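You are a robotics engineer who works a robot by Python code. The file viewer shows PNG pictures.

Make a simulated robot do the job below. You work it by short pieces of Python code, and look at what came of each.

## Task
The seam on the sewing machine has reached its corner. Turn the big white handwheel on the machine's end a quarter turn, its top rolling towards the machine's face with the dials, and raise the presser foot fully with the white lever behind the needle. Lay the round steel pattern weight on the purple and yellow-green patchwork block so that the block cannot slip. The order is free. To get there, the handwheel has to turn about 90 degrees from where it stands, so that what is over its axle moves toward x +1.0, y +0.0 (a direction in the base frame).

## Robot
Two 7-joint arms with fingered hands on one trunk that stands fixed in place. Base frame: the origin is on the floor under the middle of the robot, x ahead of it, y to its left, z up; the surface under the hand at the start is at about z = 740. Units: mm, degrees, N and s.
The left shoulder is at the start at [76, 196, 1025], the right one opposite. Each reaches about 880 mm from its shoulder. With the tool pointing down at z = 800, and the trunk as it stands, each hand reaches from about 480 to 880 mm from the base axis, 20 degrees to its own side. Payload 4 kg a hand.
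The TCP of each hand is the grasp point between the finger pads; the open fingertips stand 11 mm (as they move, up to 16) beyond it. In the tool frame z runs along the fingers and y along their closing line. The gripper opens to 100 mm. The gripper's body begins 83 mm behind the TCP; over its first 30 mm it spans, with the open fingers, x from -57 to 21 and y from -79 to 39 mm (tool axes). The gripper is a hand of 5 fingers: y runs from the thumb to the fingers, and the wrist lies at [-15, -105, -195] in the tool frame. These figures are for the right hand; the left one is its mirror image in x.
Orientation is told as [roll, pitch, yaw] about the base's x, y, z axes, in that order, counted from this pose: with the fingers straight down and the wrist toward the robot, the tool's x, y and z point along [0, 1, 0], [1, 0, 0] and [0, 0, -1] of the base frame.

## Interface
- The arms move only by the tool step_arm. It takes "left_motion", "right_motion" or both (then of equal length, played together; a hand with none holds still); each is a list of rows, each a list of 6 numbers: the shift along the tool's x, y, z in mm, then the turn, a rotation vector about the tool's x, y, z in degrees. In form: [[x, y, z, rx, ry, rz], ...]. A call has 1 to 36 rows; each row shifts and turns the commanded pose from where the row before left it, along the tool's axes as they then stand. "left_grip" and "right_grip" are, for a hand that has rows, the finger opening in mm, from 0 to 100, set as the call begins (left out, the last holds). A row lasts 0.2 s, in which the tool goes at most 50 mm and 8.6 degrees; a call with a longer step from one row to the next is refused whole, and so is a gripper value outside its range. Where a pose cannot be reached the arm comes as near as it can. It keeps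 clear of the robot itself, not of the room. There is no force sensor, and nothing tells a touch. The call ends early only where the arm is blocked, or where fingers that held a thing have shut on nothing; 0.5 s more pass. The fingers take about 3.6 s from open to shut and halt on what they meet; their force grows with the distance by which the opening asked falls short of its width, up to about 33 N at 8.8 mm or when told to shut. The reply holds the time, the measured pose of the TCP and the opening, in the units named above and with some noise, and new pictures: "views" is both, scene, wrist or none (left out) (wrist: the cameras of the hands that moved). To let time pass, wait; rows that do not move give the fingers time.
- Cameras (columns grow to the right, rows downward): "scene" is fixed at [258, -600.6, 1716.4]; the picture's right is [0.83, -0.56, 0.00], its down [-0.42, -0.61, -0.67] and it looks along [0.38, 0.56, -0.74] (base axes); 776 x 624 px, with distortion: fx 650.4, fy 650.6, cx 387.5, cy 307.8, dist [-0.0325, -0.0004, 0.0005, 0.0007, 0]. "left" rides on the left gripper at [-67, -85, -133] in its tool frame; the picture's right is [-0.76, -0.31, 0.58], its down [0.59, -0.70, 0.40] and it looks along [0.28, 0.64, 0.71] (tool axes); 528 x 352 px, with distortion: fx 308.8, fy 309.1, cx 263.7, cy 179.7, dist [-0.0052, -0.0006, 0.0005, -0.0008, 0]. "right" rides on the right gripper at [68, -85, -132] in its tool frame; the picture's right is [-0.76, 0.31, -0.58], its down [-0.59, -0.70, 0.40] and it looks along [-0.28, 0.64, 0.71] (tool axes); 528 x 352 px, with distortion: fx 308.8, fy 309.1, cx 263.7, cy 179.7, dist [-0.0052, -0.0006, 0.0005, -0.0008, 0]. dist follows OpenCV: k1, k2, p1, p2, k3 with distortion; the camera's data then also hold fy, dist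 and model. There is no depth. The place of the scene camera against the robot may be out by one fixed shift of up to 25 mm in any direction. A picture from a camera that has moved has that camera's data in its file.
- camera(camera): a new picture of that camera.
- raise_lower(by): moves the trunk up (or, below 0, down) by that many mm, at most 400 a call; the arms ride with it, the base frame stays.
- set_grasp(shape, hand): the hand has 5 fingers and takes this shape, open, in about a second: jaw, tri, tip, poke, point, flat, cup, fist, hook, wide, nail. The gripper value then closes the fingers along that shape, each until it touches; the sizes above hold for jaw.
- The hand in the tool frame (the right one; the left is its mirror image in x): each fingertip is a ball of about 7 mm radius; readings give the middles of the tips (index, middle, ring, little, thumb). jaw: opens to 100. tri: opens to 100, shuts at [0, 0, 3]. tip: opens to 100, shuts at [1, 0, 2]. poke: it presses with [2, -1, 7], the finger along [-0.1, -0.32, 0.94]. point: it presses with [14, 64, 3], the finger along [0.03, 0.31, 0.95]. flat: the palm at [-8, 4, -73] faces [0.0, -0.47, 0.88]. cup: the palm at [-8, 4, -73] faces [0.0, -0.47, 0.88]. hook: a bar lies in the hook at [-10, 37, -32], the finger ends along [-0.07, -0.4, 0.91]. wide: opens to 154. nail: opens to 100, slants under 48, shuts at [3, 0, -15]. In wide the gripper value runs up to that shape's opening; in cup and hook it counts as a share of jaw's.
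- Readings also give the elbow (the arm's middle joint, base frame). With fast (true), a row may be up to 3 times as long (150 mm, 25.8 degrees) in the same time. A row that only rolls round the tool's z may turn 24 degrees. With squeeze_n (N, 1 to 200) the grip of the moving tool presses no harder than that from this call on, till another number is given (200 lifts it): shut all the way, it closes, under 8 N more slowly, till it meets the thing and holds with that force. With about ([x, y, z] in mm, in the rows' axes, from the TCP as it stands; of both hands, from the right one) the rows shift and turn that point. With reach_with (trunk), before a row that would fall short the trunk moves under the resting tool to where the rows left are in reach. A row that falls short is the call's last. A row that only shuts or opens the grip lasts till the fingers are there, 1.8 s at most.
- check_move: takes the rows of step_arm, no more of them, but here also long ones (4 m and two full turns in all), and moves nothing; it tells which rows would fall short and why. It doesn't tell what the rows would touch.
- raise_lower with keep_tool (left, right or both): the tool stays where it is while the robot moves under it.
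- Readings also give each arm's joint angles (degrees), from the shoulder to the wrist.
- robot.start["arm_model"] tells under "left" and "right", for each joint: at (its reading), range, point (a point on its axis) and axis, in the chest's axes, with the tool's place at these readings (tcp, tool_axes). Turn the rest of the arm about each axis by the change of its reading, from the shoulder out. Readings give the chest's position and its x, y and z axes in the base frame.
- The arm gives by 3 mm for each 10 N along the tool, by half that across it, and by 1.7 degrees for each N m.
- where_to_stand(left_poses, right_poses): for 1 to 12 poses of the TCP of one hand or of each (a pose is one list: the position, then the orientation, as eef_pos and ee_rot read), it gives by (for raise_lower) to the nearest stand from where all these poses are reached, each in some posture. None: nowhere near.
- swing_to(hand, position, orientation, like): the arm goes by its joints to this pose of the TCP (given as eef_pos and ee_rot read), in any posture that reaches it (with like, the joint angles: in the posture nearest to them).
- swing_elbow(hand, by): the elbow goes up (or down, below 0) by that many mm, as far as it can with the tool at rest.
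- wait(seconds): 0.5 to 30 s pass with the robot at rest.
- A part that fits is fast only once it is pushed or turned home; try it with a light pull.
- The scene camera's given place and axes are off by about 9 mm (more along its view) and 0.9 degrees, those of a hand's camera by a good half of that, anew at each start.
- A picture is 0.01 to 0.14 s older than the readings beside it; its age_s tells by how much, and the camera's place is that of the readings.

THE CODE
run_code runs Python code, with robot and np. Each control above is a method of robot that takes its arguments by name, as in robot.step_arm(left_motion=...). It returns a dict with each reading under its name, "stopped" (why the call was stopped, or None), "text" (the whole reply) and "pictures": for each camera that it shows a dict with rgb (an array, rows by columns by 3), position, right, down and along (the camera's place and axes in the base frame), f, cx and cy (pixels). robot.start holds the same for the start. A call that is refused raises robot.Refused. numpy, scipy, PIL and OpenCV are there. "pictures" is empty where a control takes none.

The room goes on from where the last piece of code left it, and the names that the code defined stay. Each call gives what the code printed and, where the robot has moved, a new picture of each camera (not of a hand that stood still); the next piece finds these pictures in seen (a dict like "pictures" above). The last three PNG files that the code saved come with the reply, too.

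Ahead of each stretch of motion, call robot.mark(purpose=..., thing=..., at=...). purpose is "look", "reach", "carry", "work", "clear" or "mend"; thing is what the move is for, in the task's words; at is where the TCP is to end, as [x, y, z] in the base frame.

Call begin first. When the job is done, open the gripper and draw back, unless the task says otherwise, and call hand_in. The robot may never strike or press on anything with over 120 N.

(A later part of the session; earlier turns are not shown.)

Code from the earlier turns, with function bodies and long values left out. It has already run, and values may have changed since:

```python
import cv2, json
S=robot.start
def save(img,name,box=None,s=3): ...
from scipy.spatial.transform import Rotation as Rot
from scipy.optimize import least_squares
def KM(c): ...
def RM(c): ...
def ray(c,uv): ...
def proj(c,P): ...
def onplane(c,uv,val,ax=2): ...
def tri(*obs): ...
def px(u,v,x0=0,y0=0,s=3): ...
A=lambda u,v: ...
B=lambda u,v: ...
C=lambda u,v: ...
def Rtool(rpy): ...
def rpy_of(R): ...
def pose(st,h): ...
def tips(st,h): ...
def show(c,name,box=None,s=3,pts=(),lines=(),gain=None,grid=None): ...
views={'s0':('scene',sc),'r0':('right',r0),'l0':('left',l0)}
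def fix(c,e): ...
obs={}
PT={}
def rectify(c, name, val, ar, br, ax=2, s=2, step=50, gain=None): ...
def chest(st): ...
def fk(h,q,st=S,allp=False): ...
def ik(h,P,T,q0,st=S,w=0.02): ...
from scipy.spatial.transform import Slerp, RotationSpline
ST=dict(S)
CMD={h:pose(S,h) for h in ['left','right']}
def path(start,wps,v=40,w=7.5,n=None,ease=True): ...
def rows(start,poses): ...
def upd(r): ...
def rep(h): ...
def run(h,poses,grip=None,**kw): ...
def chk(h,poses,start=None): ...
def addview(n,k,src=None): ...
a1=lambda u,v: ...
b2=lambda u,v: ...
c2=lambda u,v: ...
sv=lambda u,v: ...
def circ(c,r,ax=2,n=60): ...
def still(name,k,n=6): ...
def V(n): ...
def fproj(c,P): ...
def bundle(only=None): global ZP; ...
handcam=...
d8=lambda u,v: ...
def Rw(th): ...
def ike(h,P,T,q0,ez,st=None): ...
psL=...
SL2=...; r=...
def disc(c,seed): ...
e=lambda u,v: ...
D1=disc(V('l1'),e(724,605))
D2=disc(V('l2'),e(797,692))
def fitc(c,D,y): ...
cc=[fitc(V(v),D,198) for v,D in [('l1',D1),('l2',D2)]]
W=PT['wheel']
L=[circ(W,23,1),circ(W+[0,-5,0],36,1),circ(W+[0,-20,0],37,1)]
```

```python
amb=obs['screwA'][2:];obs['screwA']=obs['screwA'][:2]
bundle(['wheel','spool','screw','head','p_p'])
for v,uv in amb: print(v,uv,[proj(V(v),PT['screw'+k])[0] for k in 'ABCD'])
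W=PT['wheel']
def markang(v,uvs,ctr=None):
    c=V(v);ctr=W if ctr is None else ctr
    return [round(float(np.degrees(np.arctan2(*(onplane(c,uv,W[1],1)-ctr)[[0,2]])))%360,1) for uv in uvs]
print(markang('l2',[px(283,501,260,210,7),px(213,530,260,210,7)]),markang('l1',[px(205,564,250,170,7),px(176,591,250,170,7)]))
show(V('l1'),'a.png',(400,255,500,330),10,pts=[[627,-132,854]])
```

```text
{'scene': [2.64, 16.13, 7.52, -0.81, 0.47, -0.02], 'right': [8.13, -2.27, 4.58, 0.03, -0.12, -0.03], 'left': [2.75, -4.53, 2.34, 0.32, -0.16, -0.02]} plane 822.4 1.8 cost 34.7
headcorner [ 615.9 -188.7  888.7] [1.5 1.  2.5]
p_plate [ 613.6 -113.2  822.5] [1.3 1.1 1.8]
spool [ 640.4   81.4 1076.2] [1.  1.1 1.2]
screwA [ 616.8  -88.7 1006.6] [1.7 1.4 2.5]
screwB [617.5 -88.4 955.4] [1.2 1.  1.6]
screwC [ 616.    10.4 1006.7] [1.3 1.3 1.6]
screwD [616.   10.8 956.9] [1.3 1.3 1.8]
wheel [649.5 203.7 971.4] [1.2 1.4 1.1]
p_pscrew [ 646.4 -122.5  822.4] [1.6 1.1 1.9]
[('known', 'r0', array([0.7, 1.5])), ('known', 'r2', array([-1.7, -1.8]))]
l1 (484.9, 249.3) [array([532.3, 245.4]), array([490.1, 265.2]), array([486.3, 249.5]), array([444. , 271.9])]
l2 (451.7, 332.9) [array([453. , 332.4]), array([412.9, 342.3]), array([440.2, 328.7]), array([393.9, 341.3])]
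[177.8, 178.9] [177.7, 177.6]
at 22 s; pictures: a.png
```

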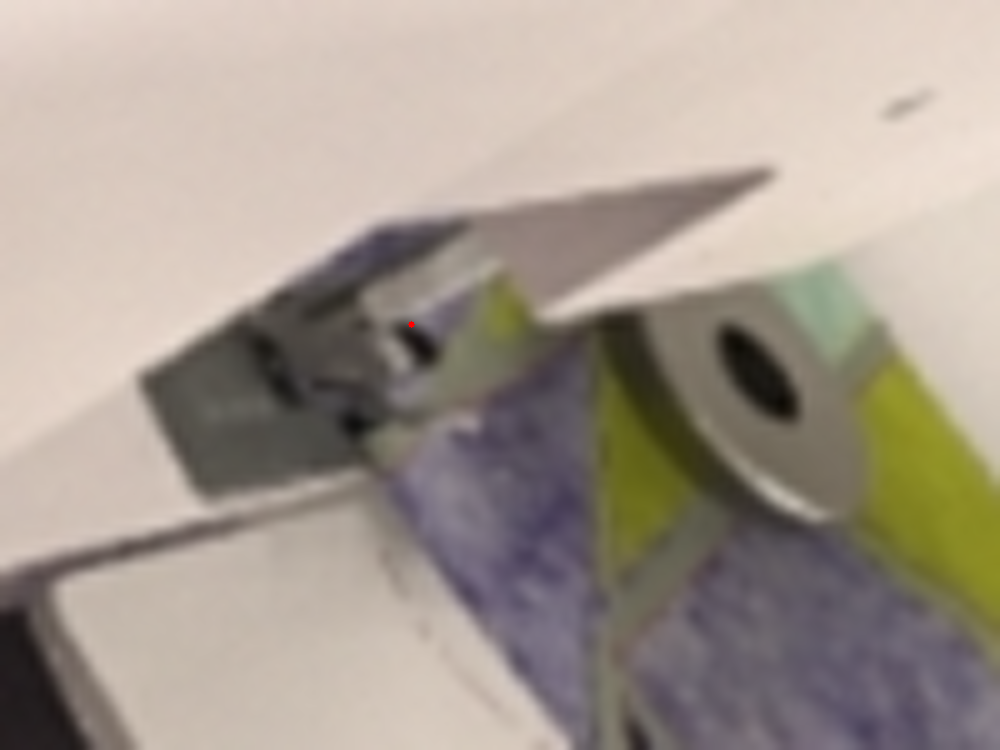

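```python
robot.mark(purpose='reach',thing='big white handwheel',at=[650,195.5,973.5])
r=robot.swing_elbow(hand='left',by=55);upd(r);rep('left')
pm=(np.array(ST['left_eef_pos'])+np.array(SL2['left_eef_pos']))/2
CMD['left']=(pm,Rtool((np.array(ST['left_ee_rot'])+np.array(SL2['left_ee_rot']))/2))
AX=np.array([649.5,195.5,971.4])
def wp(th,y=195.5):
    R=Rw(th);return (np.array([AX[0],y,AX[2]])-R@np.array([2.,0,0]),R)
ps=path(CMD['left'],[wp(10,230),wp(10)],v=18)
r=run('left',ps,grip=90,views='both');addview('l3','left',r['pictures']);SL3=dict(ST)
print(tips(ST,'left'))
L=[circ(W,23,1),circ(W+[0,-5,0],36,1),circ(W+[0,-20,0],37,1)]
show(V('l3'),'a.png',(170,130,400,352),5,lines=L,pts=tips(ST,'left'))
```

```text
t 23.1 stopped None left [650.7, 270.1, 972.6] [-90.0, 9.8, -0.2] cmd [650. 270. 970.] [-90.  10.   0.] gap 99.6 q [57.0, 58.4, -31.2, 80.9, 134.1, -49.7, 32.5] elbow [234.6, 479.0, 910.1]
t 25.0 stopped None left [652.9, 196.2, 972.8] [-89.9, 9.8, -0.1] cmd [649.8 195.5 973.4] [-90.  10.   0.] gap 92.3 q [59.4, 56.3, -37.6, 89.6, 127.9, -39.1, 40.2] elbow [247.1, 470.7, 908.4]
[[704.1 194.6 969.9]
 [702.4 191.8 953.4]
 [699.7 196.1 937.1]
 [696.1 215.4 922.1]
 [600.8 193.5 982. ]]
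at 25 s; pictures: scene, left, a.png
```

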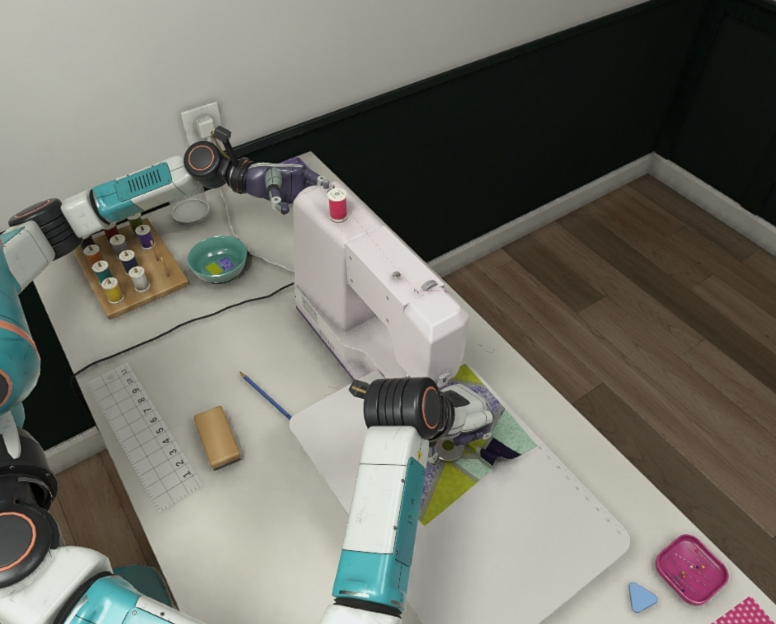

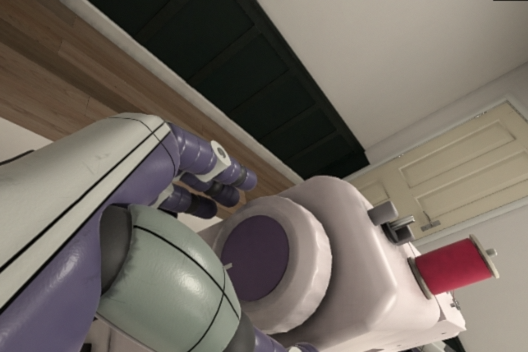

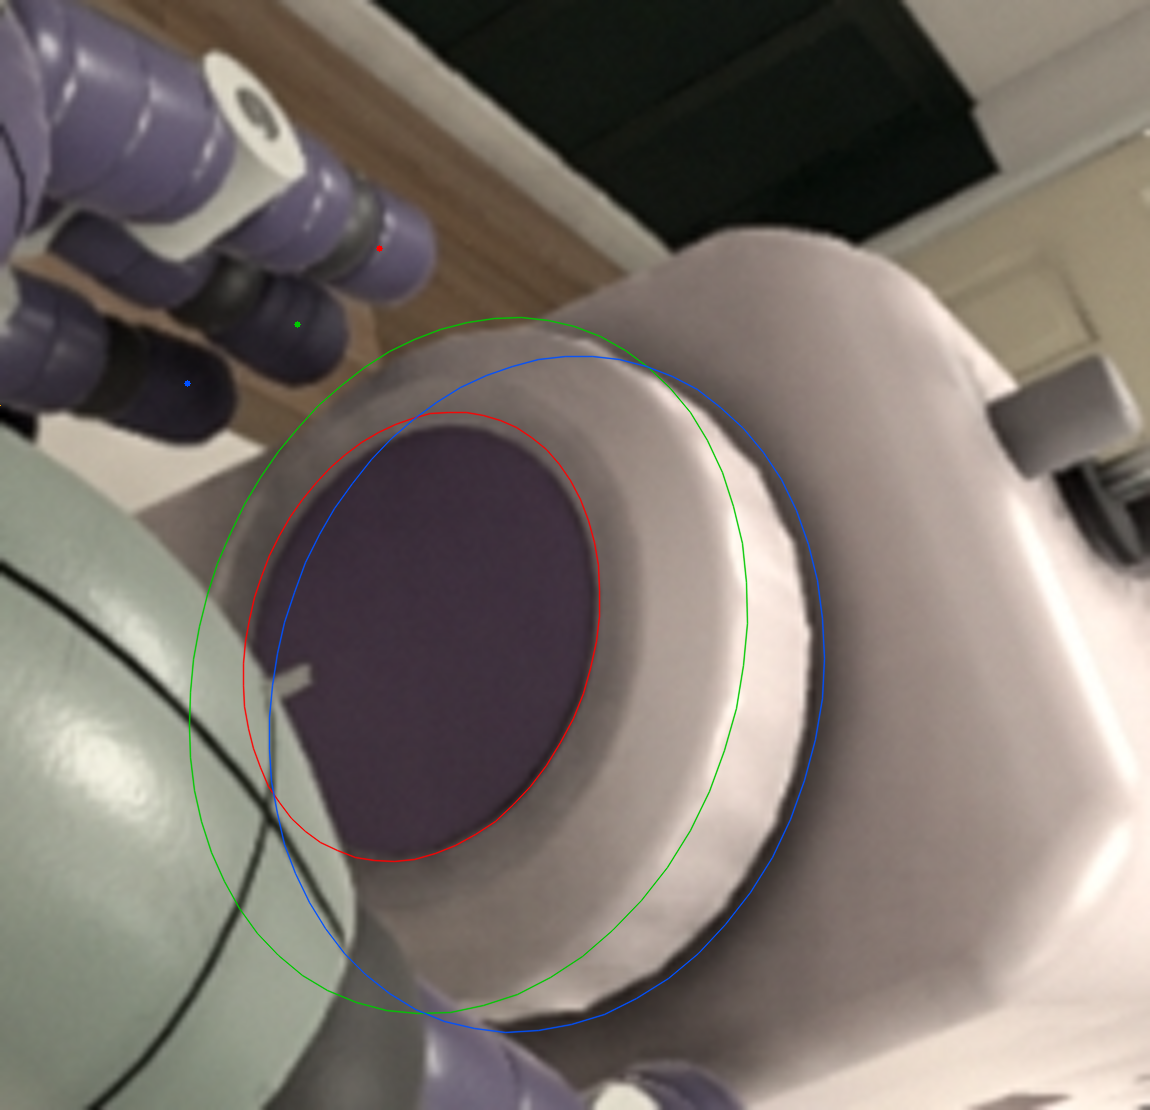

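```python
f3=lambda u,v:px(u,v,170,130,5)
D3=[f3(*p) for p in [(455,425),(520,442),(570,495),(595,590),(580,690),(530,785),(460,842),(390,857),(262,600),(300,520),(370,452)]]
c3=fitc(V('l3'),D3,W[1]);print(c3)
def tcp_from_cam(v,h):
    c=views[v][1];s=1 if h=='right' else -1
    Rc=np.array([[-0.76,0.31*s,-0.58*s],[-0.59*s,-0.70,0.40],[-0.28*s,0.64,0.71]])
    Rc=RM(S['pictures'][h])@pose(S,h)[1]
    R=Rot.from_matrix(RM(c).T@Rc).as_matrix();return c['position']-R@np.array([67.5*s,-85.3,-132.5]),R
pc,Rc=tcp_from_cam('l3','left');print(pc,rpy_of(Rc),'wheel in tool',Rc.T@(c3[0]-pc),'base offset',c3[0]-pc)
print(fk('left',ST['left_joint angles'],ST)[0])
print(markang('l3',[f3(308,674)],c3[0]))
```

```text
(array([648.8, 203.7, 971.7]), np.float64(22.091469879958918), np.float64(0.09645728681321919))
[652.8 197.5 972.1] [-90.2   9.8  -0.2] wheel in tool [ 1.1 -4.  -6.2] base offset [-4.1  6.2 -0.4]
[652.6 196.5 973.3]
[178.4]
at 25 s; pictures: none, as the robot has not moved
```

```python
CMD['left']=(np.array([652.8,196.7,972.7]),Rtool([-90,9.8,-0.15]))
AX=np.array([649.2,195,971.5])
robot.mark(purpose='reach',thing='big white handwheel',at=[649.5,195,973.5])
g=wp(9.8,195)
r=run('left',[g]*5,grip=55,squeeze_n=22,views='wrist');addview('l4','left',r['pictures'])
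print(ST['left_fingertips']);t=tips(ST,'left');print(t,np.linalg.norm((t-AX)[:,[0,2]],axis=1))
show(V('l4'),'a.png',(170,130,400,352),5,pts=t)
still('r9','right')
```

```text
t 26.4 stopped None left [649.7, 195.4, 974.5] [-89.9, 9.8, 0.5] cmd [649.5 195.  973.5] [-90.    9.8   0. ] gap 64.1 q [59.1, 57.1, -37.6, 90.9, 127.5, -37.9, 41.1] elbow [243.9, 473.9, 907.1]
[[-7.1, 40.7, 4.1], [11.0, 40.9, 4.3], [27.7, 34.8, 1.0], [43.2, 35.8, -12.8], [-0.2, -35.8, 2.3]]
[[691.  191.6 974.6]
 [688.2 191.5 956.7]
 [679.3 194.7 941.3]
 [677.5 208.5 925.9]
 [614.5 192.8 980.8]] [42.  41.7 42.6 53.7 35.9]
at 26 s; pictures: scene, left, a.png
```

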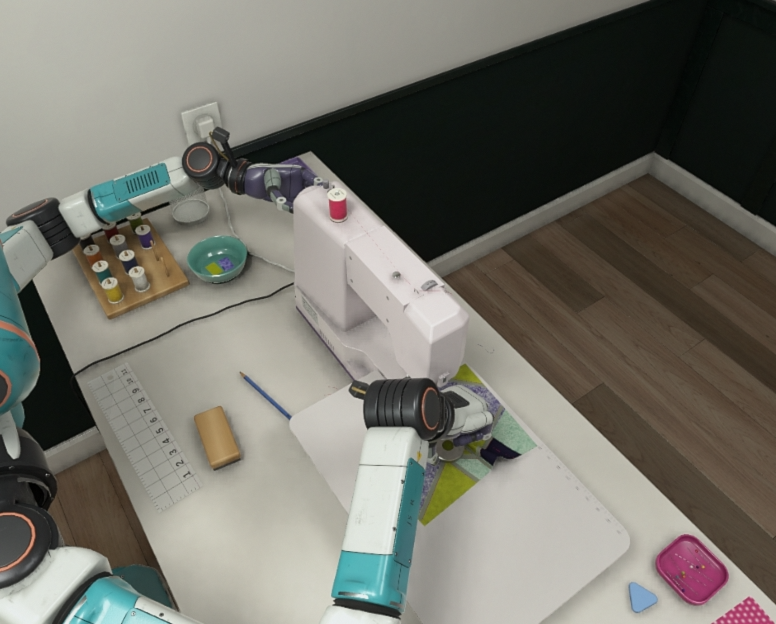

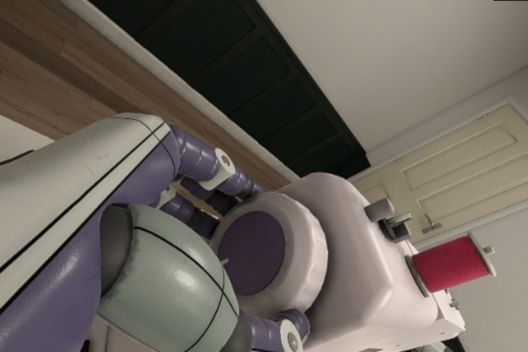

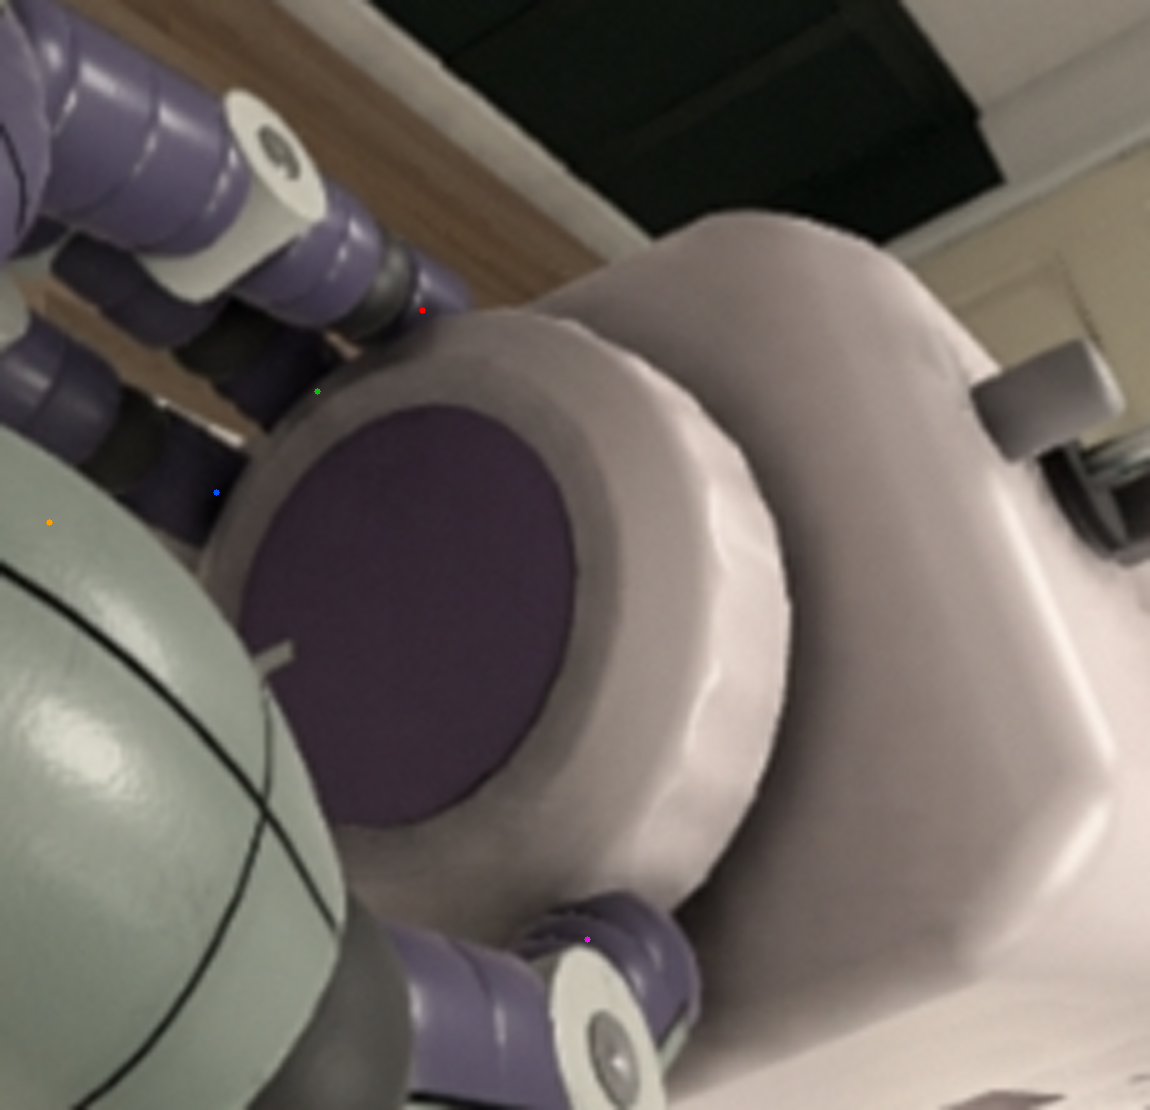

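```python
robot.mark(purpose='work',thing='big white handwheel',at=[float(x) for x in wp(99.8,195)[0]])
sp=np.array([.4,.8]+[1]*12+[.7,.3]);ths=9.8+90*np.cumsum(sp)/sp.sum()
r=run('left',[wp(t,195) for t in ths],views='both');still('l5','left');still('r10','right');SL5=dict(ST)
print(ST['left_fingertips'])
show(V('l5'),'a.png',(170,130,400,352),5,pts=tips(ST,'left'),lines=[circ(W,22,1)])
save(np.hstack([views['r9'][1]['rgb'][0:120,40:180],views['r10'][1]['rgb'][0:120,40:180]]),'c.png',s=5)
```

```text
t 30.1 stopped None left [652.2, 194.4, 969.3] [89.8, 80.1, -179.3] cmd [651.2 195.  971.2] [  90.    80.2 -180. ] gap 59.5 q [93.6, 43.7, -63.3, 56.7, 127.2, -96.3, 116.1] elbow [346.6, 412.8, 1004.7]
[[-8.0, 39.5, 4.1], [9.4, 39.8, 3.7], [26.8, 32.3, 0.7], [42.6, 34.7, -12.7], [-0.9, -38.0, 2.8]]
at 30 s; pictures: scene, left, a.png, c.png
```

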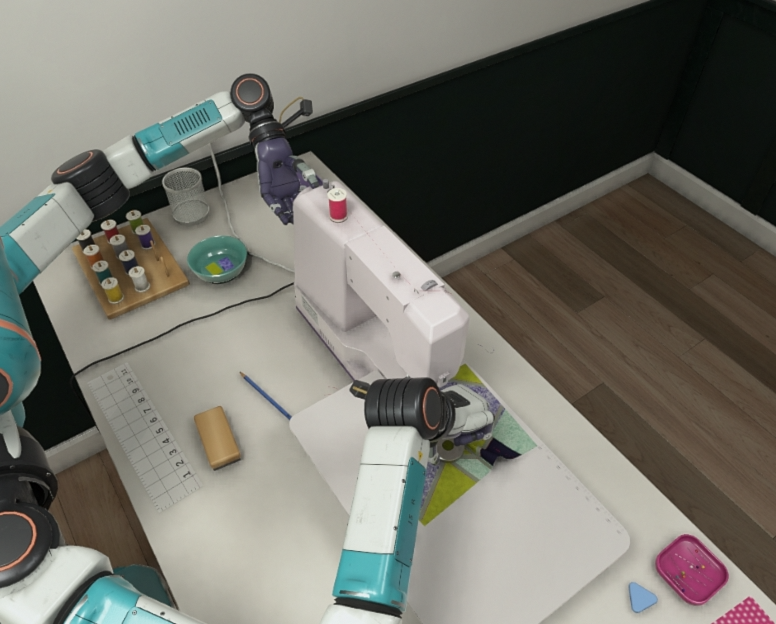

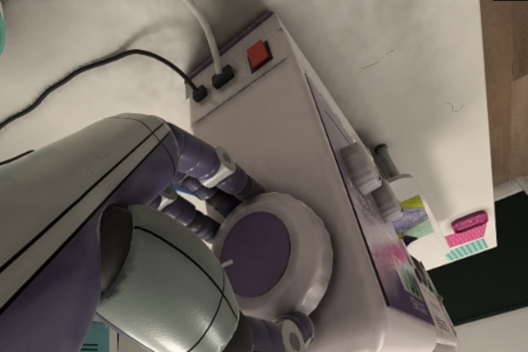

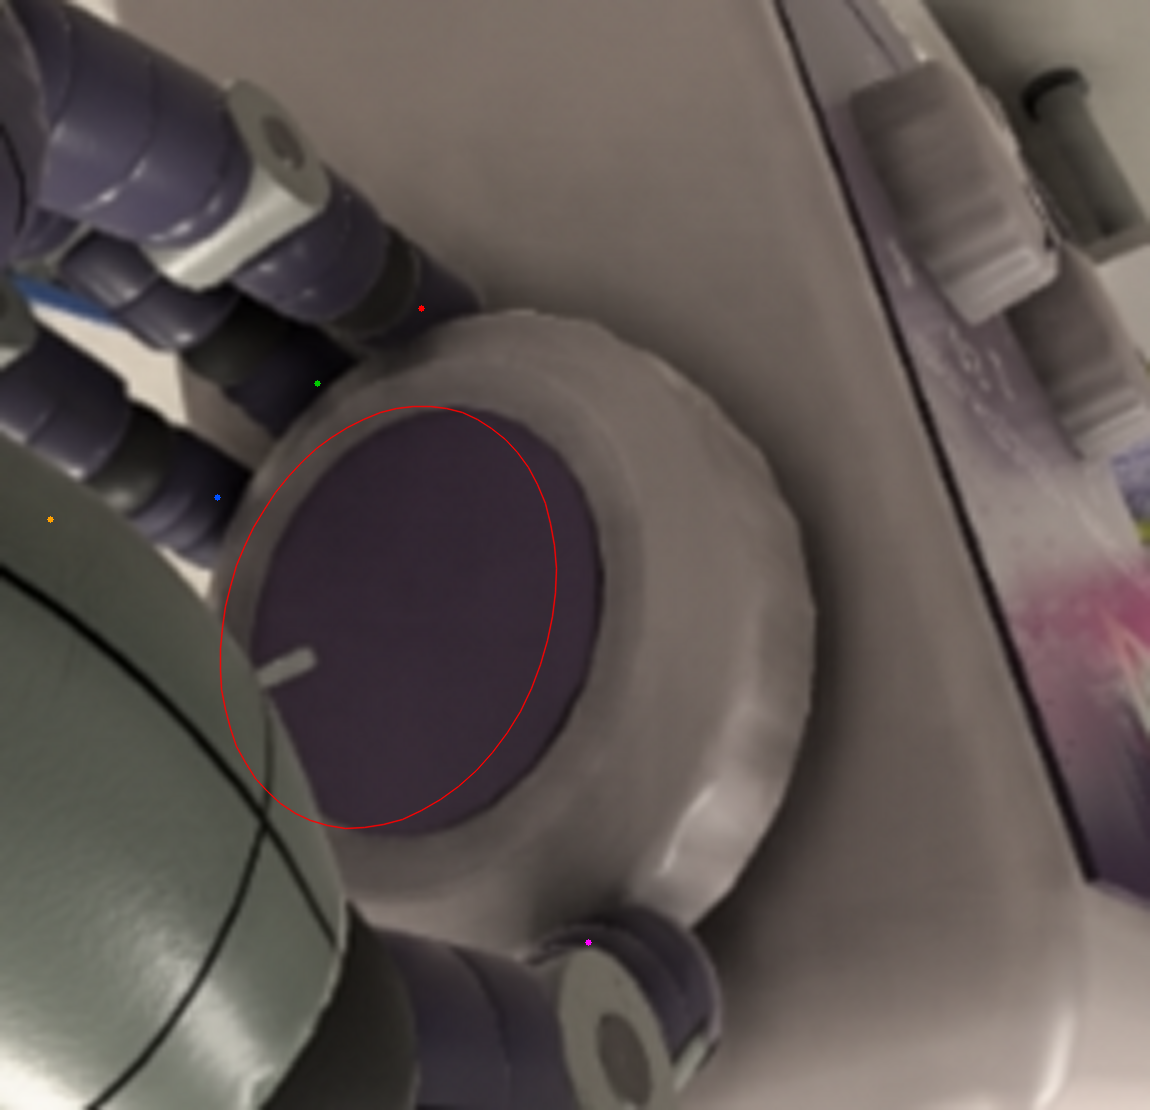

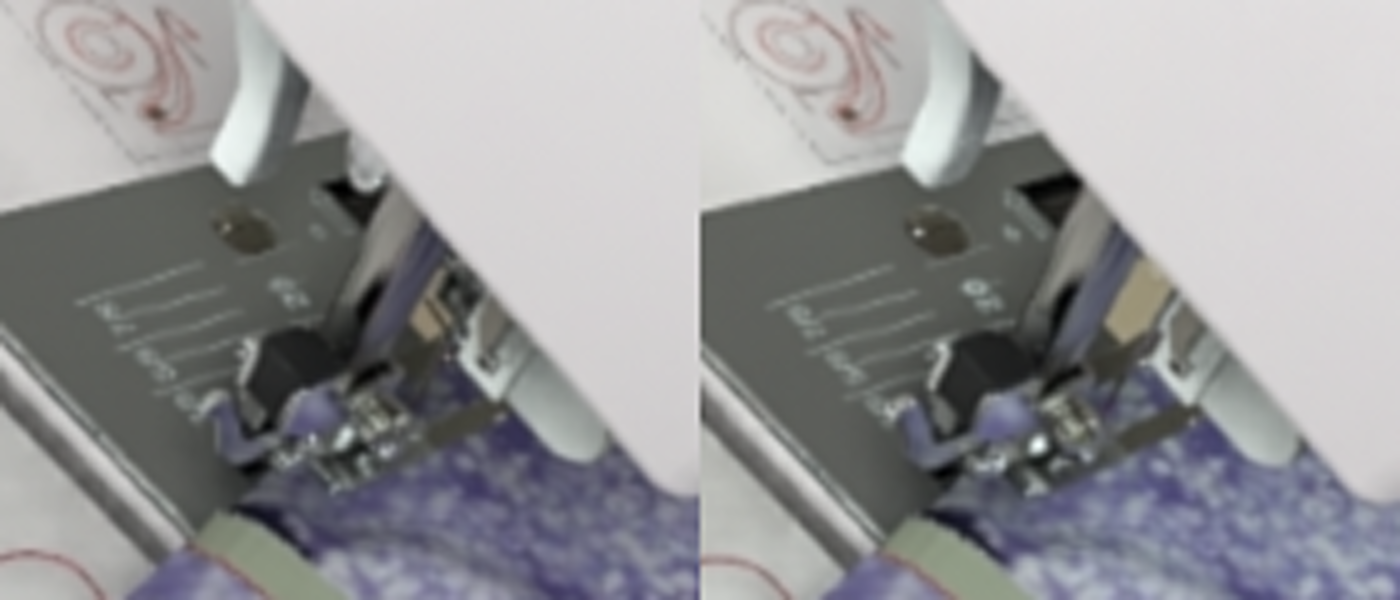

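```python
D5=[f3(*p) for p in [(460,407),(530,428),(580,485),(603,580),(588,680),(540,765),(470,820),(395,836),(257,610),(295,510),(370,437)]]
c5=fitc(V('l5'),D5,W[1]);print(c5)
print(markang('l5',[f3(313,656),f3(262,678)],c5[0]))
still('s11','scene')
a=cv2.cvtColor(views['s10'][1]['rgb'],cv2.COLOR_RGB2GRAY).astype(np.float32);b=cv2.cvtColor(views['s11'][1]['rgb'],cv2.COLOR_RGB2GRAY).astype(np.float32)
for box in [(322,182,354,226),(292,290,345,355),(380,262,450,330)]:
    x0,y0,x1,y1=box;print(cv2.phaseCorrelate(a[y0:y1,x0:x1],b[y0:y1,x0:x1]))
```

```text
(array([654.2, 203.7, 974. ]), np.float64(22.140421136455263), np.float64(0.2209337122335935))
[268.8, 268.7]
((0.04979062974511095, 0.5187407254225889), 0.9950437098741531)
((-0.0143833567723064, -0.006833354063658703), 0.9966673886886349)
((-0.009715242273266256, -0.016776579090311827), 0.9985644810913522)
at 30 s; pictures: none, as the robot has not moved
```

```python
robot.mark(purpose='clear',thing='big white handwheel',at=[640,295,985])
r=run('left',[CMD['left']],grip=88)
print(ST['left_fingertips'])
ps=path(CMD['left'],[wp(99.8,230),(np.array([640,295,985.]),Rw(92))],v=25)
r=run('left',ps,views='both');still('l6','left')
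show(V('l6'),'a.png',(230,170,420,352),5,lines=[circ(W,22,1)])
```

```text
t 31.9 stopped None left [648.5, 192.9, 971.1] [89.2, 80.1, 179.6] cmd [651.2 195.  971.2] [  90.    80.2 -180. ] gap 88.2 q [93.5, 43.9, -63.3, 57.7, 127.4, -96.4, 116.5] elbow [341.1, 416.4, 1006.9]
[[-6.7, 50.7, 2.2], [11.1, 50.8, 3.3], [28.1, 51.9, 0.2], [43.1, 49.6, -18.7], [0.2, -51.9, 3.2]]
t 33.7 stopped None left [636.1, 292.3, 985.5] [91.2, 87.5, -178.7] cmd [640. 295. 985.] [ 90.  88. 180.] gap 88.1 q [95.9, 49.9, -62.9, 49.9, 126.9, -102.9, 102.8] elbow [318.8, 438.4, 1017.6]
at 34 s; pictures: scene, left, a.png
```

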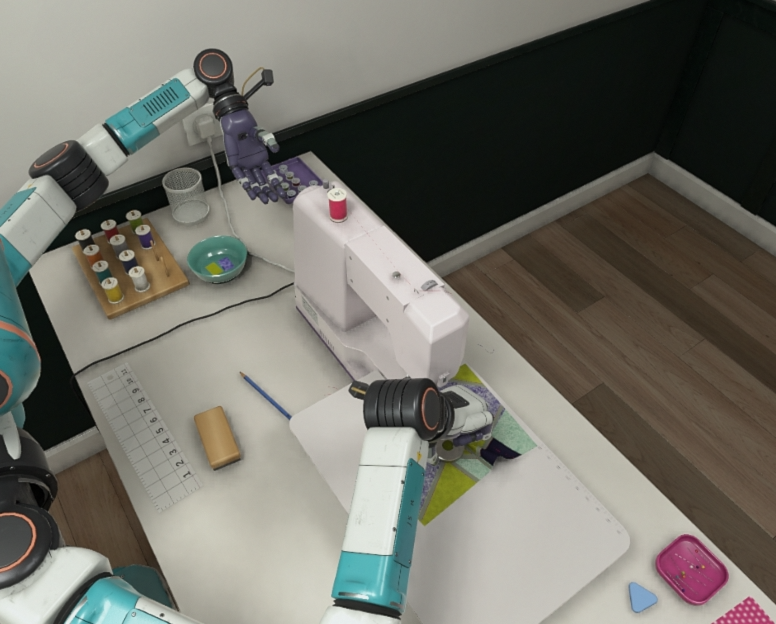

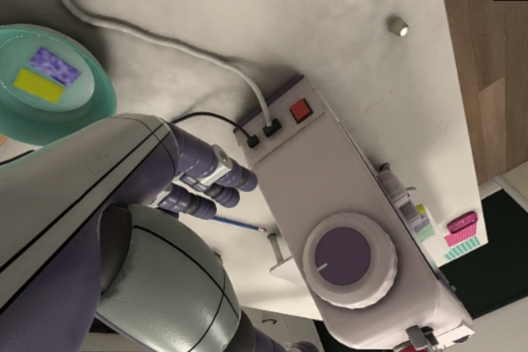

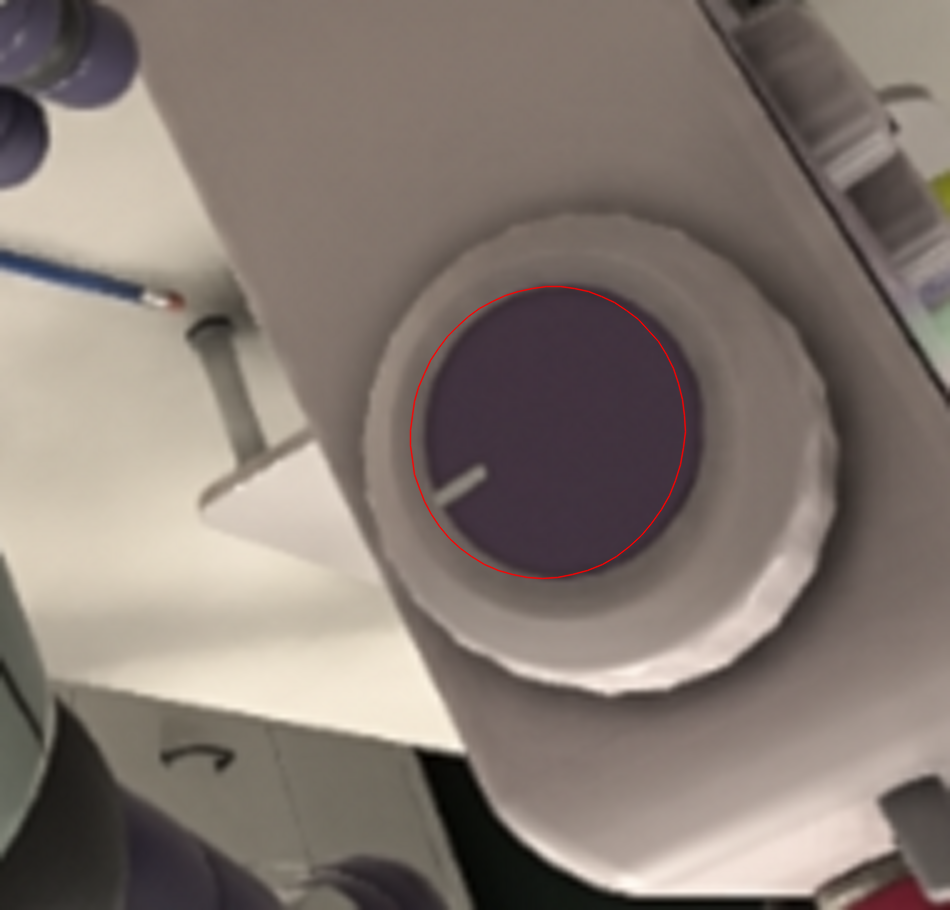

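```python
f6=lambda u,v:px(u,v,230,170,5)
D6=disc(V('l6'),f6(565,430));c6=fitc(V('l6'),D6,W[1]);print(c6,markang('l6',[f6(484,471),f6(438,502)],c6[0]))
ft=np.array([.03,.31,.95]);ft/=np.linalg.norm(ft);nt=np.array([0,1.,0]);nt-=ft*(nt@ft);nt/=np.linalg.norm(nt);stt=np.cross(nt,ft)
TIP=np.array([14,64,3.])-7*ft
def Rf(p,a,psi):
    p,a,psi=np.radians([p,a,psi]);F=np.array([np.cos(p)*np.cos(a),np.cos(p)*np.sin(a),-np.sin(p)])
    left=np.array([-np.sin(a),np.cos(a),0]);up=np.cross(F,left)
    N=np.cos(psi)*left-np.sin(psi)*up
    return np.c_[np.cross(N,F),N,F]@np.c_[stt,nt,ft].T
def fpose(tip,p,a,psi):
    R=Rf(p,a,psi);return (np.array(tip,float)-R@TIP,R)
CMD['right']=pose(ST,'right');print(CMD['right'][0])
for p_,a_,psi in [(20,0,10),(20,0,25),(15,0,30),(20,-10,20),(25,0,0),(20,10,20),(15,-10,45),(20,-20,20)]:
    P,R=fpose([627,-141,858],p_,a_,psi);P1,_=fpose([570,-141,872],p_,a_,psi)
    q=ST['right_joint angles'];pp=path(CMD['right'],[(P1,R),(P,R)])
    for Pq,T in pp: q,e_,a=ik('right',Pq,T,q,ST)
    c=handcam('right',P,R);pts=fk('right',q,ST,True)[2]
    print((p_,a_,psi),'rot',round(np.degrees(Rot.from_matrix(R.T@CMD['right'][1]).magnitude())),'q',q,round(e_,1),'elbow',pts[3],'wrist',pts[5],'cam',c['position'],proj(c,[[627,-130,854],[627,-90,900]]).ravel())
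```

```text
(array([651.9, 203.7, 972.5]), np.float64(22.395858069790584), np.float64(0.1374335895401767)) [272.4, 273.2]
[ 609.3 -268.2  866.8]
(20, 0, 10) rot 99 q [ 90.1  65.8 -86.8 126.9  20.  -43.7 -22.6] 0.0 elbow [ 241.2 -497.2  994.3] wrist [ 420.3 -234.8  975.5] cam [ 458.6 -241.8  882.3] [274.9 135.8 359.  142.2]
(20, 0, 25) rot 111 q [ 95.8  63.2 -89.2 126.   29.6 -47.9 -41. ] 0.0 elbow [ 256.7 -489.2 1008.5] wrist [ 428.1 -221.3  997.1] cam [ 468.  -247.4  908. ] [278.4 138.7 360.7 165.8]
(15, 0, 30) rot 117 q [ 96.5  63.1 -92.2 127.8  21.4 -48.7 -40.5] 0.0 elbow [ 257.2 -488.9 1008.8] wrist [ 418.5 -215.5  985.7] cam [ 466.6 -247.6  902.9] [279.6 139.6 357.2 175.9]
(20, -10, 20) rot 100 q [ 96.   59.3 -91.  129.   20.8 -61.4 -24.1] 0.0 elbow [ 275.7 -476.4 1006.5] wrist [ 413.9 -190.2  990.2] cam [ 449.  -216.6  899.3] [278.  136.2 367.1 152.2]
(25, 0, 0) rot 88 q [ 88.3  66.1 -84.1 126.   23.8 -43.3 -15.4] 0.0 elbow [ 238.4 -498.3  990.7] wrist [ 424.2 -240.2  977.8] cam [ 454.2 -234.3  881.5] [272.3 134.7 357.5 123.9]
(20, 10, 20) rot 114 q [ 94.4  67.1 -88.5 121.8  39.5 -32.  -51.5] 0.0 elbow [ 236.1 -500.9 1006.5] wrist [ 443.6 -260.1  990.3] cam [ 485.6 -272.9  899.3] [276.2 139.3 353.5 164.4]
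(15, -10, 45) rot 123 q [104.7  53.4 -98.6 128.2  24.8 -68.3 -44.6] 0.0 elbow [ 303.7 -454.5 1034.7] wrist [ 416.6 -158.8 1002.1] cam [ 458.3 -215.3  929.5] [283.2 142.  360.2 194.1]
(20, -20, 20) rot 94 q [ 99.3  53.  -94.8 129.4  19.  -76.  -15. ] 0.0 elbow [ 305.9 -452.6 1015.3] wrist [ 408.6 -152.4  990.2] cam [ 438.6 -184.5  899.3] [278.4 135.  372.6 147.3]
at 34 s; pictures: none, as the robot has not moved
```

```python
HS=[(TIP,7.5),(TIP-22*ft,9),(TIP-45*ft,11),(TIP-80*ft,13),((68,-85,-132),24),((-15,-105,-195),52),((-15,-60,-135),42),((-45,25,-25),14),((-10,25,-22),14),((15,-40,-60),16),((0,-20,-25),12),((-45,30,-80),15)]
BOX={'head':((615,-191,886),(705,-112,1026)),'head2':((615,-112,912),(705,-102,1026)),'arm':((615,-112,938),(705,30,1026)),'ext':((430,-522,740),(745,-72,824)),'weight':((585,-286,820),(640,-232,834)),'ridge':((640,-330,820),(690,-220,846)),'bed':((590,-72,740),(745,186,823))}
def clear(P,R):
    out={}
    for k,(lo,hi) in BOX.items():
        out[k]=min((float(np.linalg.norm(np.maximum(0,np.maximum(np.array(lo)-x,x-np.array(hi))))-r),i) for i,(x,r) in enumerate([(P+R@np.array(c,float),r) for c,r in HS]))
    return out
pre=fpose([572,-138,874],22,-5,12)
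mid=path(CMD['right'],[pre],n=2,ease=False)[0];mid=(mid[0]+[-12,0,14],mid[1])
psR=path(CMD['right'],[mid,pre])
for P,R in psR: print(P,{k:(round(v[0]),v[1]) for k,v in clear(P,R).items()})
chk('right',psR+[fpose([627,-141,858],22,-5,12),fpose([630,-90,890],22,-5,12)]);
```

```text
[ 605.5 -265.1  870.6] {'head': (29, 3), 'head2': (108, 3), 'arm': (108, 3), 'ext': (41, 0), 'weight': (37, 0), 'ridge': (19, 0), 'bed': (164, 0)}
[ 598.8 -259.6  877.2] {'head': (15, 3), 'head2': (94, 3), 'arm': (94, 3), 'ext': (48, 0), 'weight': (40, 0), 'ridge': (26, 0), 'bed': (156, 0)}
[ 592.5 -254.   883.3] {'head': (4, 3), 'head2': (81, 3), 'arm': (81, 3), 'ext': (54, 0), 'weight': (46, 0), 'ridge': (32, 0), 'bed': (149, 0)}
[ 586.8 -248.5  888.8] {'head': (-2, 2), 'head2': (71, 3), 'arm': (71, 3), 'ext': (58, 0), 'weight': (54, 0), 'ridge': (38, 0), 'bed': (142, 0)}
[ 581.8 -242.9  893.4] {'head': (-7, 1), 'head2': (65, 3), 'arm': (65, 3), 'ext': (61, 0), 'weight': (61, 0), 'ridge': (46, 0), 'bed': (135, 0)}
[ 577.6 -237.4  896.9] {'head': (-8, 0), 'head2': (60, 2), 'arm': (61, 2), 'ext': (63, 0), 'weight': (67, 0), 'ridge': (54, 0), 'bed': (129, 0)}
[ 574.3 -231.8  899.2] {'head': (-3, 0), 'head2': (56, 2), 'arm': (57, 2), 'ext': (62, 0), 'weight': (72, 0), 'ridge': (62, 0), 'bed': (122, 0)}
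[ 571.6 -226.3  900.4] {'head': (4, 0), 'head2': (53, 1), 'arm': (57, 2), 'ext': (61, 0), 'weight': (76, 0), 'ridge': (68, 0), 'bed': (114, 0)}
[ 569.2 -220.7  901.4] {'head': (10, 0), 'head2': (51, 1), 'arm': (59, 2), 'ext': (59, 0), 'weight': (80, 0), 'ridge': (75, 0), 'bed': (107, 0)}
[ 566.9 -215.1  902.4] {'head': (14, 7), 'head2': (50, 0), 'arm': (61, 1), 'ext': (56, 0), 'weight': (84, 0), 'ridge': (82, 0), 'bed': (100, 0)}
[ 564.9 -209.6  903.1] {'head': (21, 7), 'head2': (50, 0), 'arm': (64, 7), 'ext': (53, 0), 'weight': (86, 10), 'ridge': (88, 0), 'bed': (94, 0)}
[ 563.4 -204.   903.7] {'head': (27, 7), 'head2': (51, 0), 'arm': (58, 7), 'ext': (50, 0), 'weight': (88, 10), 'ridge': (93, 0), 'bed': (88, 0)}
[ 562.3 -198.5  904. ] {'head': (32, 7), 'head2': (53, 0), 'arm': (54, 7), 'ext': (46, 0), 'weight': (89, 10), 'ridge': (98, 0), 'bed': (83, 0)}
[ 562.  -194.6  904.2] {'head': (36, 0), 'head2': (52, 7), 'arm': (52, 7), 'ext': (44, 0), 'weight': (90, 10), 'ridge': (101, 0), 'bed': (79, 0)}
[ 562.  -192.9  904.2] {'head': (37, 0), 'head2': (52, 7), 'arm': (52, 7), 'ext': (42, 0), 'weight': (90, 10), 'ridge': (103, 0), 'bed': (78, 0)}
every row is in reach
right fingertips at the last pose, as now bent (base frame): [[633.0, -112.0, 900.0], [638.0, -108.0, 917.0], [589.0, -139.0, 958.0], [584.0, -134.0, 969.0], [612.0, -181.0, 932.0]]
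at 34 s; pictures: scene
```

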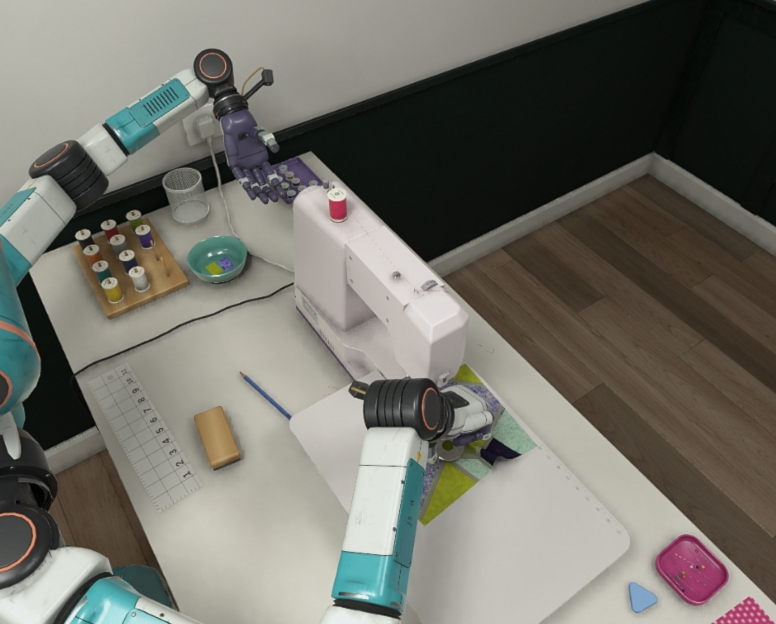

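```python
HS=[(TIP,7.5),(TIP-22*ft,9),(TIP-45*ft,11),(TIP-72*ft,13),((68,-85,-132),24),((-15,-105,-195),52),((-15,-60,-135),42),((-45,12,-38),11),((-10,14,-26),12),((-28,14,-28),12),((15,-40,-60),16),((0,-20,-22),13),((-45,30,-80),15)]
ANG=(17,-18,12)
pre=fpose([572,-122,874],*ANG)
Rm=Slerp([0,1],Rot.from_matrix([CMD['right'][1],pre[1]]))(.4).as_matrix()
mid=(np.array([585,-228,888.])-Rm@TIP,Rm)
psR=path(CMD['right'],[mid,pre])
q=ST['right_joint angles']
for P,R in psR+[fpose([629,-141,857],*ANG),fpose([631,-110,865],*ANG),fpose([631,-85,890],*ANG)]:
    q,e_,a=ik('right',P,R,q,ST)
    print(P+R@TIP,{k:(round(v[0]),v[1]) for k,v in clear(P,R).items()},q.round(),round(e_,1))
chk('right',psR+[fpose([629,-141,857],*ANG),fpose([631,-80,890],*ANG)]);
```

```text
[ 654.8 -240.4  872.4] {'head': (33, 3), 'head2': (112, 3), 'arm': (112, 3), 'ext': (41, 0), 'weight': (34, 0), 'ridge': (19, 0), 'bed': (168, 0)} [ 91.  63. -71. 111.  62. -74.  31.] 0.0
[ 633.1 -238.1  878. ] {'head': (28, 3), 'head2': (106, 3), 'arm': (106, 3), 'ext': (47, 0), 'weight': (37, 0), 'ridge': (25, 0), 'bed': (167, 0)} [ 92.  65. -72. 117.  59. -75.  30.] 0.0
[ 613.4 -235.3  882.7] {'head': (31, 2), 'head2': (103, 3), 'arm': (103, 3), 'ext': (51, 0), 'weight': (41, 0), 'ridge': (38, 0), 'bed': (166, 0)} [ 92.  67. -72. 123.  56. -77.  27.] 0.0
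[ 597.4 -232.2  886. ] {'head': (37, 1), 'head2': (104, 3), 'arm': (104, 3), 'ext': (54, 0), 'weight': (44, 0), 'ridge': (51, 0), 'bed': (165, 0)} [ 93.  68. -73. 128.  52. -78.  25.] 0.0
[ 587.3 -229.3  887.8] {'head': (40, 0), 'head2': (106, 3), 'arm': (106, 3), 'ext': (56, 0), 'weight': (46, 0), 'ridge': (60, 0), 'bed': (163, 0)} [ 93.  69. -74. 131.  48. -78.  21.] 0.0
[ 583.5 -226.   888. ] {'head': (40, 0), 'head2': (105, 2), 'arm': (105, 3), 'ext': (56, 0), 'weight': (47, 0), 'ridge': (63, 0), 'bed': (160, 0)} [ 93.  69. -75. 133.  44. -78.  18.] 0.0
[ 580.6 -219.1  887.5] {'head': (37, 0), 'head2': (101, 2), 'arm': (103, 2), 'ext': (56, 0), 'weight': (48, 0), 'ridge': (65, 0), 'bed': (153, 0)} [ 93.  69. -77. 136.  39. -79.  14.] 0.0
[ 577.9 -208.7  886.5] {'head': (34, 0), 'head2': (95, 1), 'arm': (97, 2), 'ext': (55, 0), 'weight': (50, 0), 'ridge': (67, 0), 'bed': (144, 0)} [ 93.  68. -78. 138.  35. -79.  11.] 0.0
[ 575.5 -195.3  885.1] {'head': (32, 0), 'head2': (86, 1), 'arm': (92, 2), 'ext': (54, 0), 'weight': (56, 0), 'ridge': (72, 0), 'bed': (131, 0)} [ 93.  66. -80. 139.  30. -81.   7.] 0.0
[ 573.6 -179.4  883.1] {'head': (34, 0), 'head2': (77, 1), 'arm': (86, 1), 'ext': (52, 0), 'weight': (65, 0), 'ridge': (79, 0), 'bed': (117, 0)} [ 92.  64. -82. 141.  25. -82.   4.] 0.0
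[ 572.3 -161.6  880.6] {'head': (36, 0), 'head2': (65, 0), 'arm': (79, 1), 'ext': (49, 0), 'weight': (78, 0), 'ridge': (88, 0), 'bed': (100, 0)} [ 92.  61. -85. 142.  20. -83.   0.] 0.0
[ 571.7 -142.3  877.6] {'head': (37, 0), 'head2': (56, 0), 'arm': (73, 0), 'ext': (46, 0), 'weight': (93, 0), 'ridge': (101, 0), 'bed': (83, 0)} [ 92.  58. -87. 142.  15. -84.  -4.] 0.0
[ 571.8 -128.1  875.1] {'head': (37, 0), 'head2': (52, 0), 'arm': (70, 0), 'ext': (44, 0), 'weight': (102, 11), 'ridge': (111, 0), 'bed': (71, 0)} [ 92.  56. -89. 142.  11. -85.  -7.] 0.0
[ 572. -122.  874.] {'head': (37, 0), 'head2': (51, 0), 'arm': (68, 9), 'ext': (43, 0), 'weight': (104, 11), 'ridge': (115, 0), 'bed': (66, 0)} [ 92.  55. -90. 142.  10. -85.  -8.] 0.0
[ 629. -141.  857.] {'head': (5, 9), 'head2': (30, 12), 'arm': (30, 12), 'ext': (23, 4), 'weight': (60, 11), 'ridge': (72, 11), 'bed': (62, 2)} [ 91.  55. -91. 131.   9. -74.  -9.] 0.0
[ 631. -110.  865.] {'head': (3, 9), 'head2': (11, 7), 'arm': (11, 7), 'ext': (31, 4), 'weight': (85, 11), 'ridge': (89, 11), 'bed': (49, 1)} [ 92.  50. -90. 130.  10. -78.  -9.] 0.0
[631. -85. 890.] {'head': (5, 9), 'head2': (3, 9), 'arm': (3, 9), 'ext': (56, 4), 'weight': (120, 11), 'ridge': (118, 11), 'bed': (61, 0)} [ 95.  45. -88. 129.  14. -83. -10.] 0.0
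every row is in reach
right fingertips at the last pose, as now bent (base frame): [[627.0, -101.0, 900.0], [632.0, -98.0, 918.0], [574.0, -117.0, 955.0], [570.0, -110.0, 965.0], [589.0, -164.0, 931.0]]
at 34 s; pictures: scene
```

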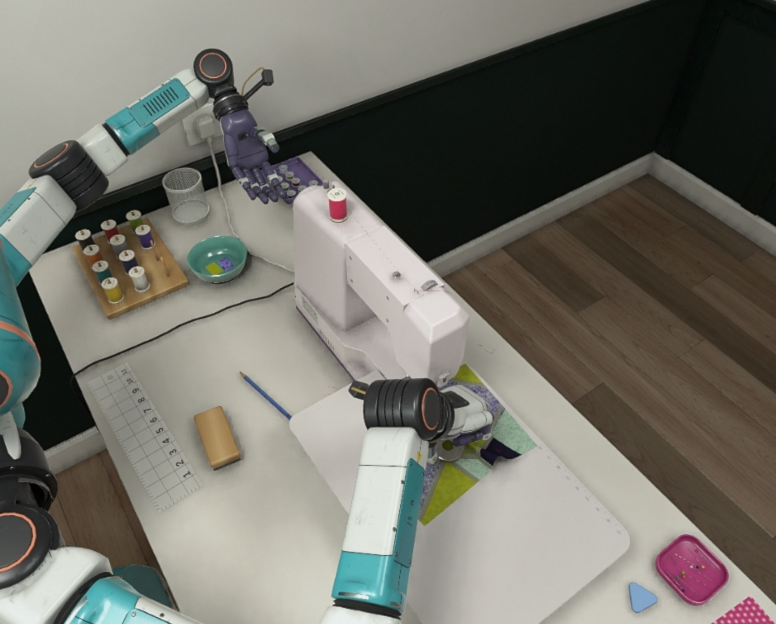

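```python
pre=fpose([584,-126,871],*ANG)
robot.mark(purpose='reach',thing='white presser foot lever behind the needle',at=[float(x) for x in fpose([629,-141,857],*ANG)[0]])
r=robot.set_grasp(shape='point',hand='right');upd(r);print(r['right_fingertips'],r['right_finger_gap'],TIP)
CMD['right']=((CMD['right'][0]+np.array(ST['right_eef_pos']))/2,pose(ST,'right')[1])
psR=path(CMD['right'],[mid,pre])
r=run('right',psR,squeeze_n=200,views='both');still('r11','right');still('s12','scene');SR11=dict(ST)
print(ST['right_fingertips'],tips(ST,'right'))
show(V('r11'),'a.png',s=2.5,pts=list(tips(ST,'right'))+[[627,-132,854]])
show(V('s12'),'b.png',(290,280,520,480),5,pts=tips(ST,'right'))
```

```text
[[14.3, 63.1, -4.1], [-8.9, -17.4, -37.3], [-23.2, -21.5, -44.9], [-35.0, -17.6, -44.6], [18.4, 33.0, -25.8]] 0.0 [13.8 61.8 -3.7]
t 39.6 stopped None right [560.2, -175.8, 901.8] [-78.5, 16.3, 57.7] cmd [ 559.4 -176.5  900.6] [-78.8  16.2  57.6] gap 0.0 q [92.1, 55.2, -89.5, 139.6, 10.4, -82.7, -8.5] elbow [296.0, -459.9, 989.9]
[[14.1, 62.3, -3.2], [-9.1, -18.9, -44.5], [-23.2, -21.8, -50.5], [-33.5, -19.4, -55.1], [16.7, 30.0, -25.3]] [[ 585.1 -125.2  871.7]
 [ 517.8 -164.6  924.2]
 [ 516.  -161.7  939.4]
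 [ 516.8 -155.9  949.3]
 [ 550.1 -139.1  882.5]]
at 40 s; pictures: scene, right, a.png, b.png
```

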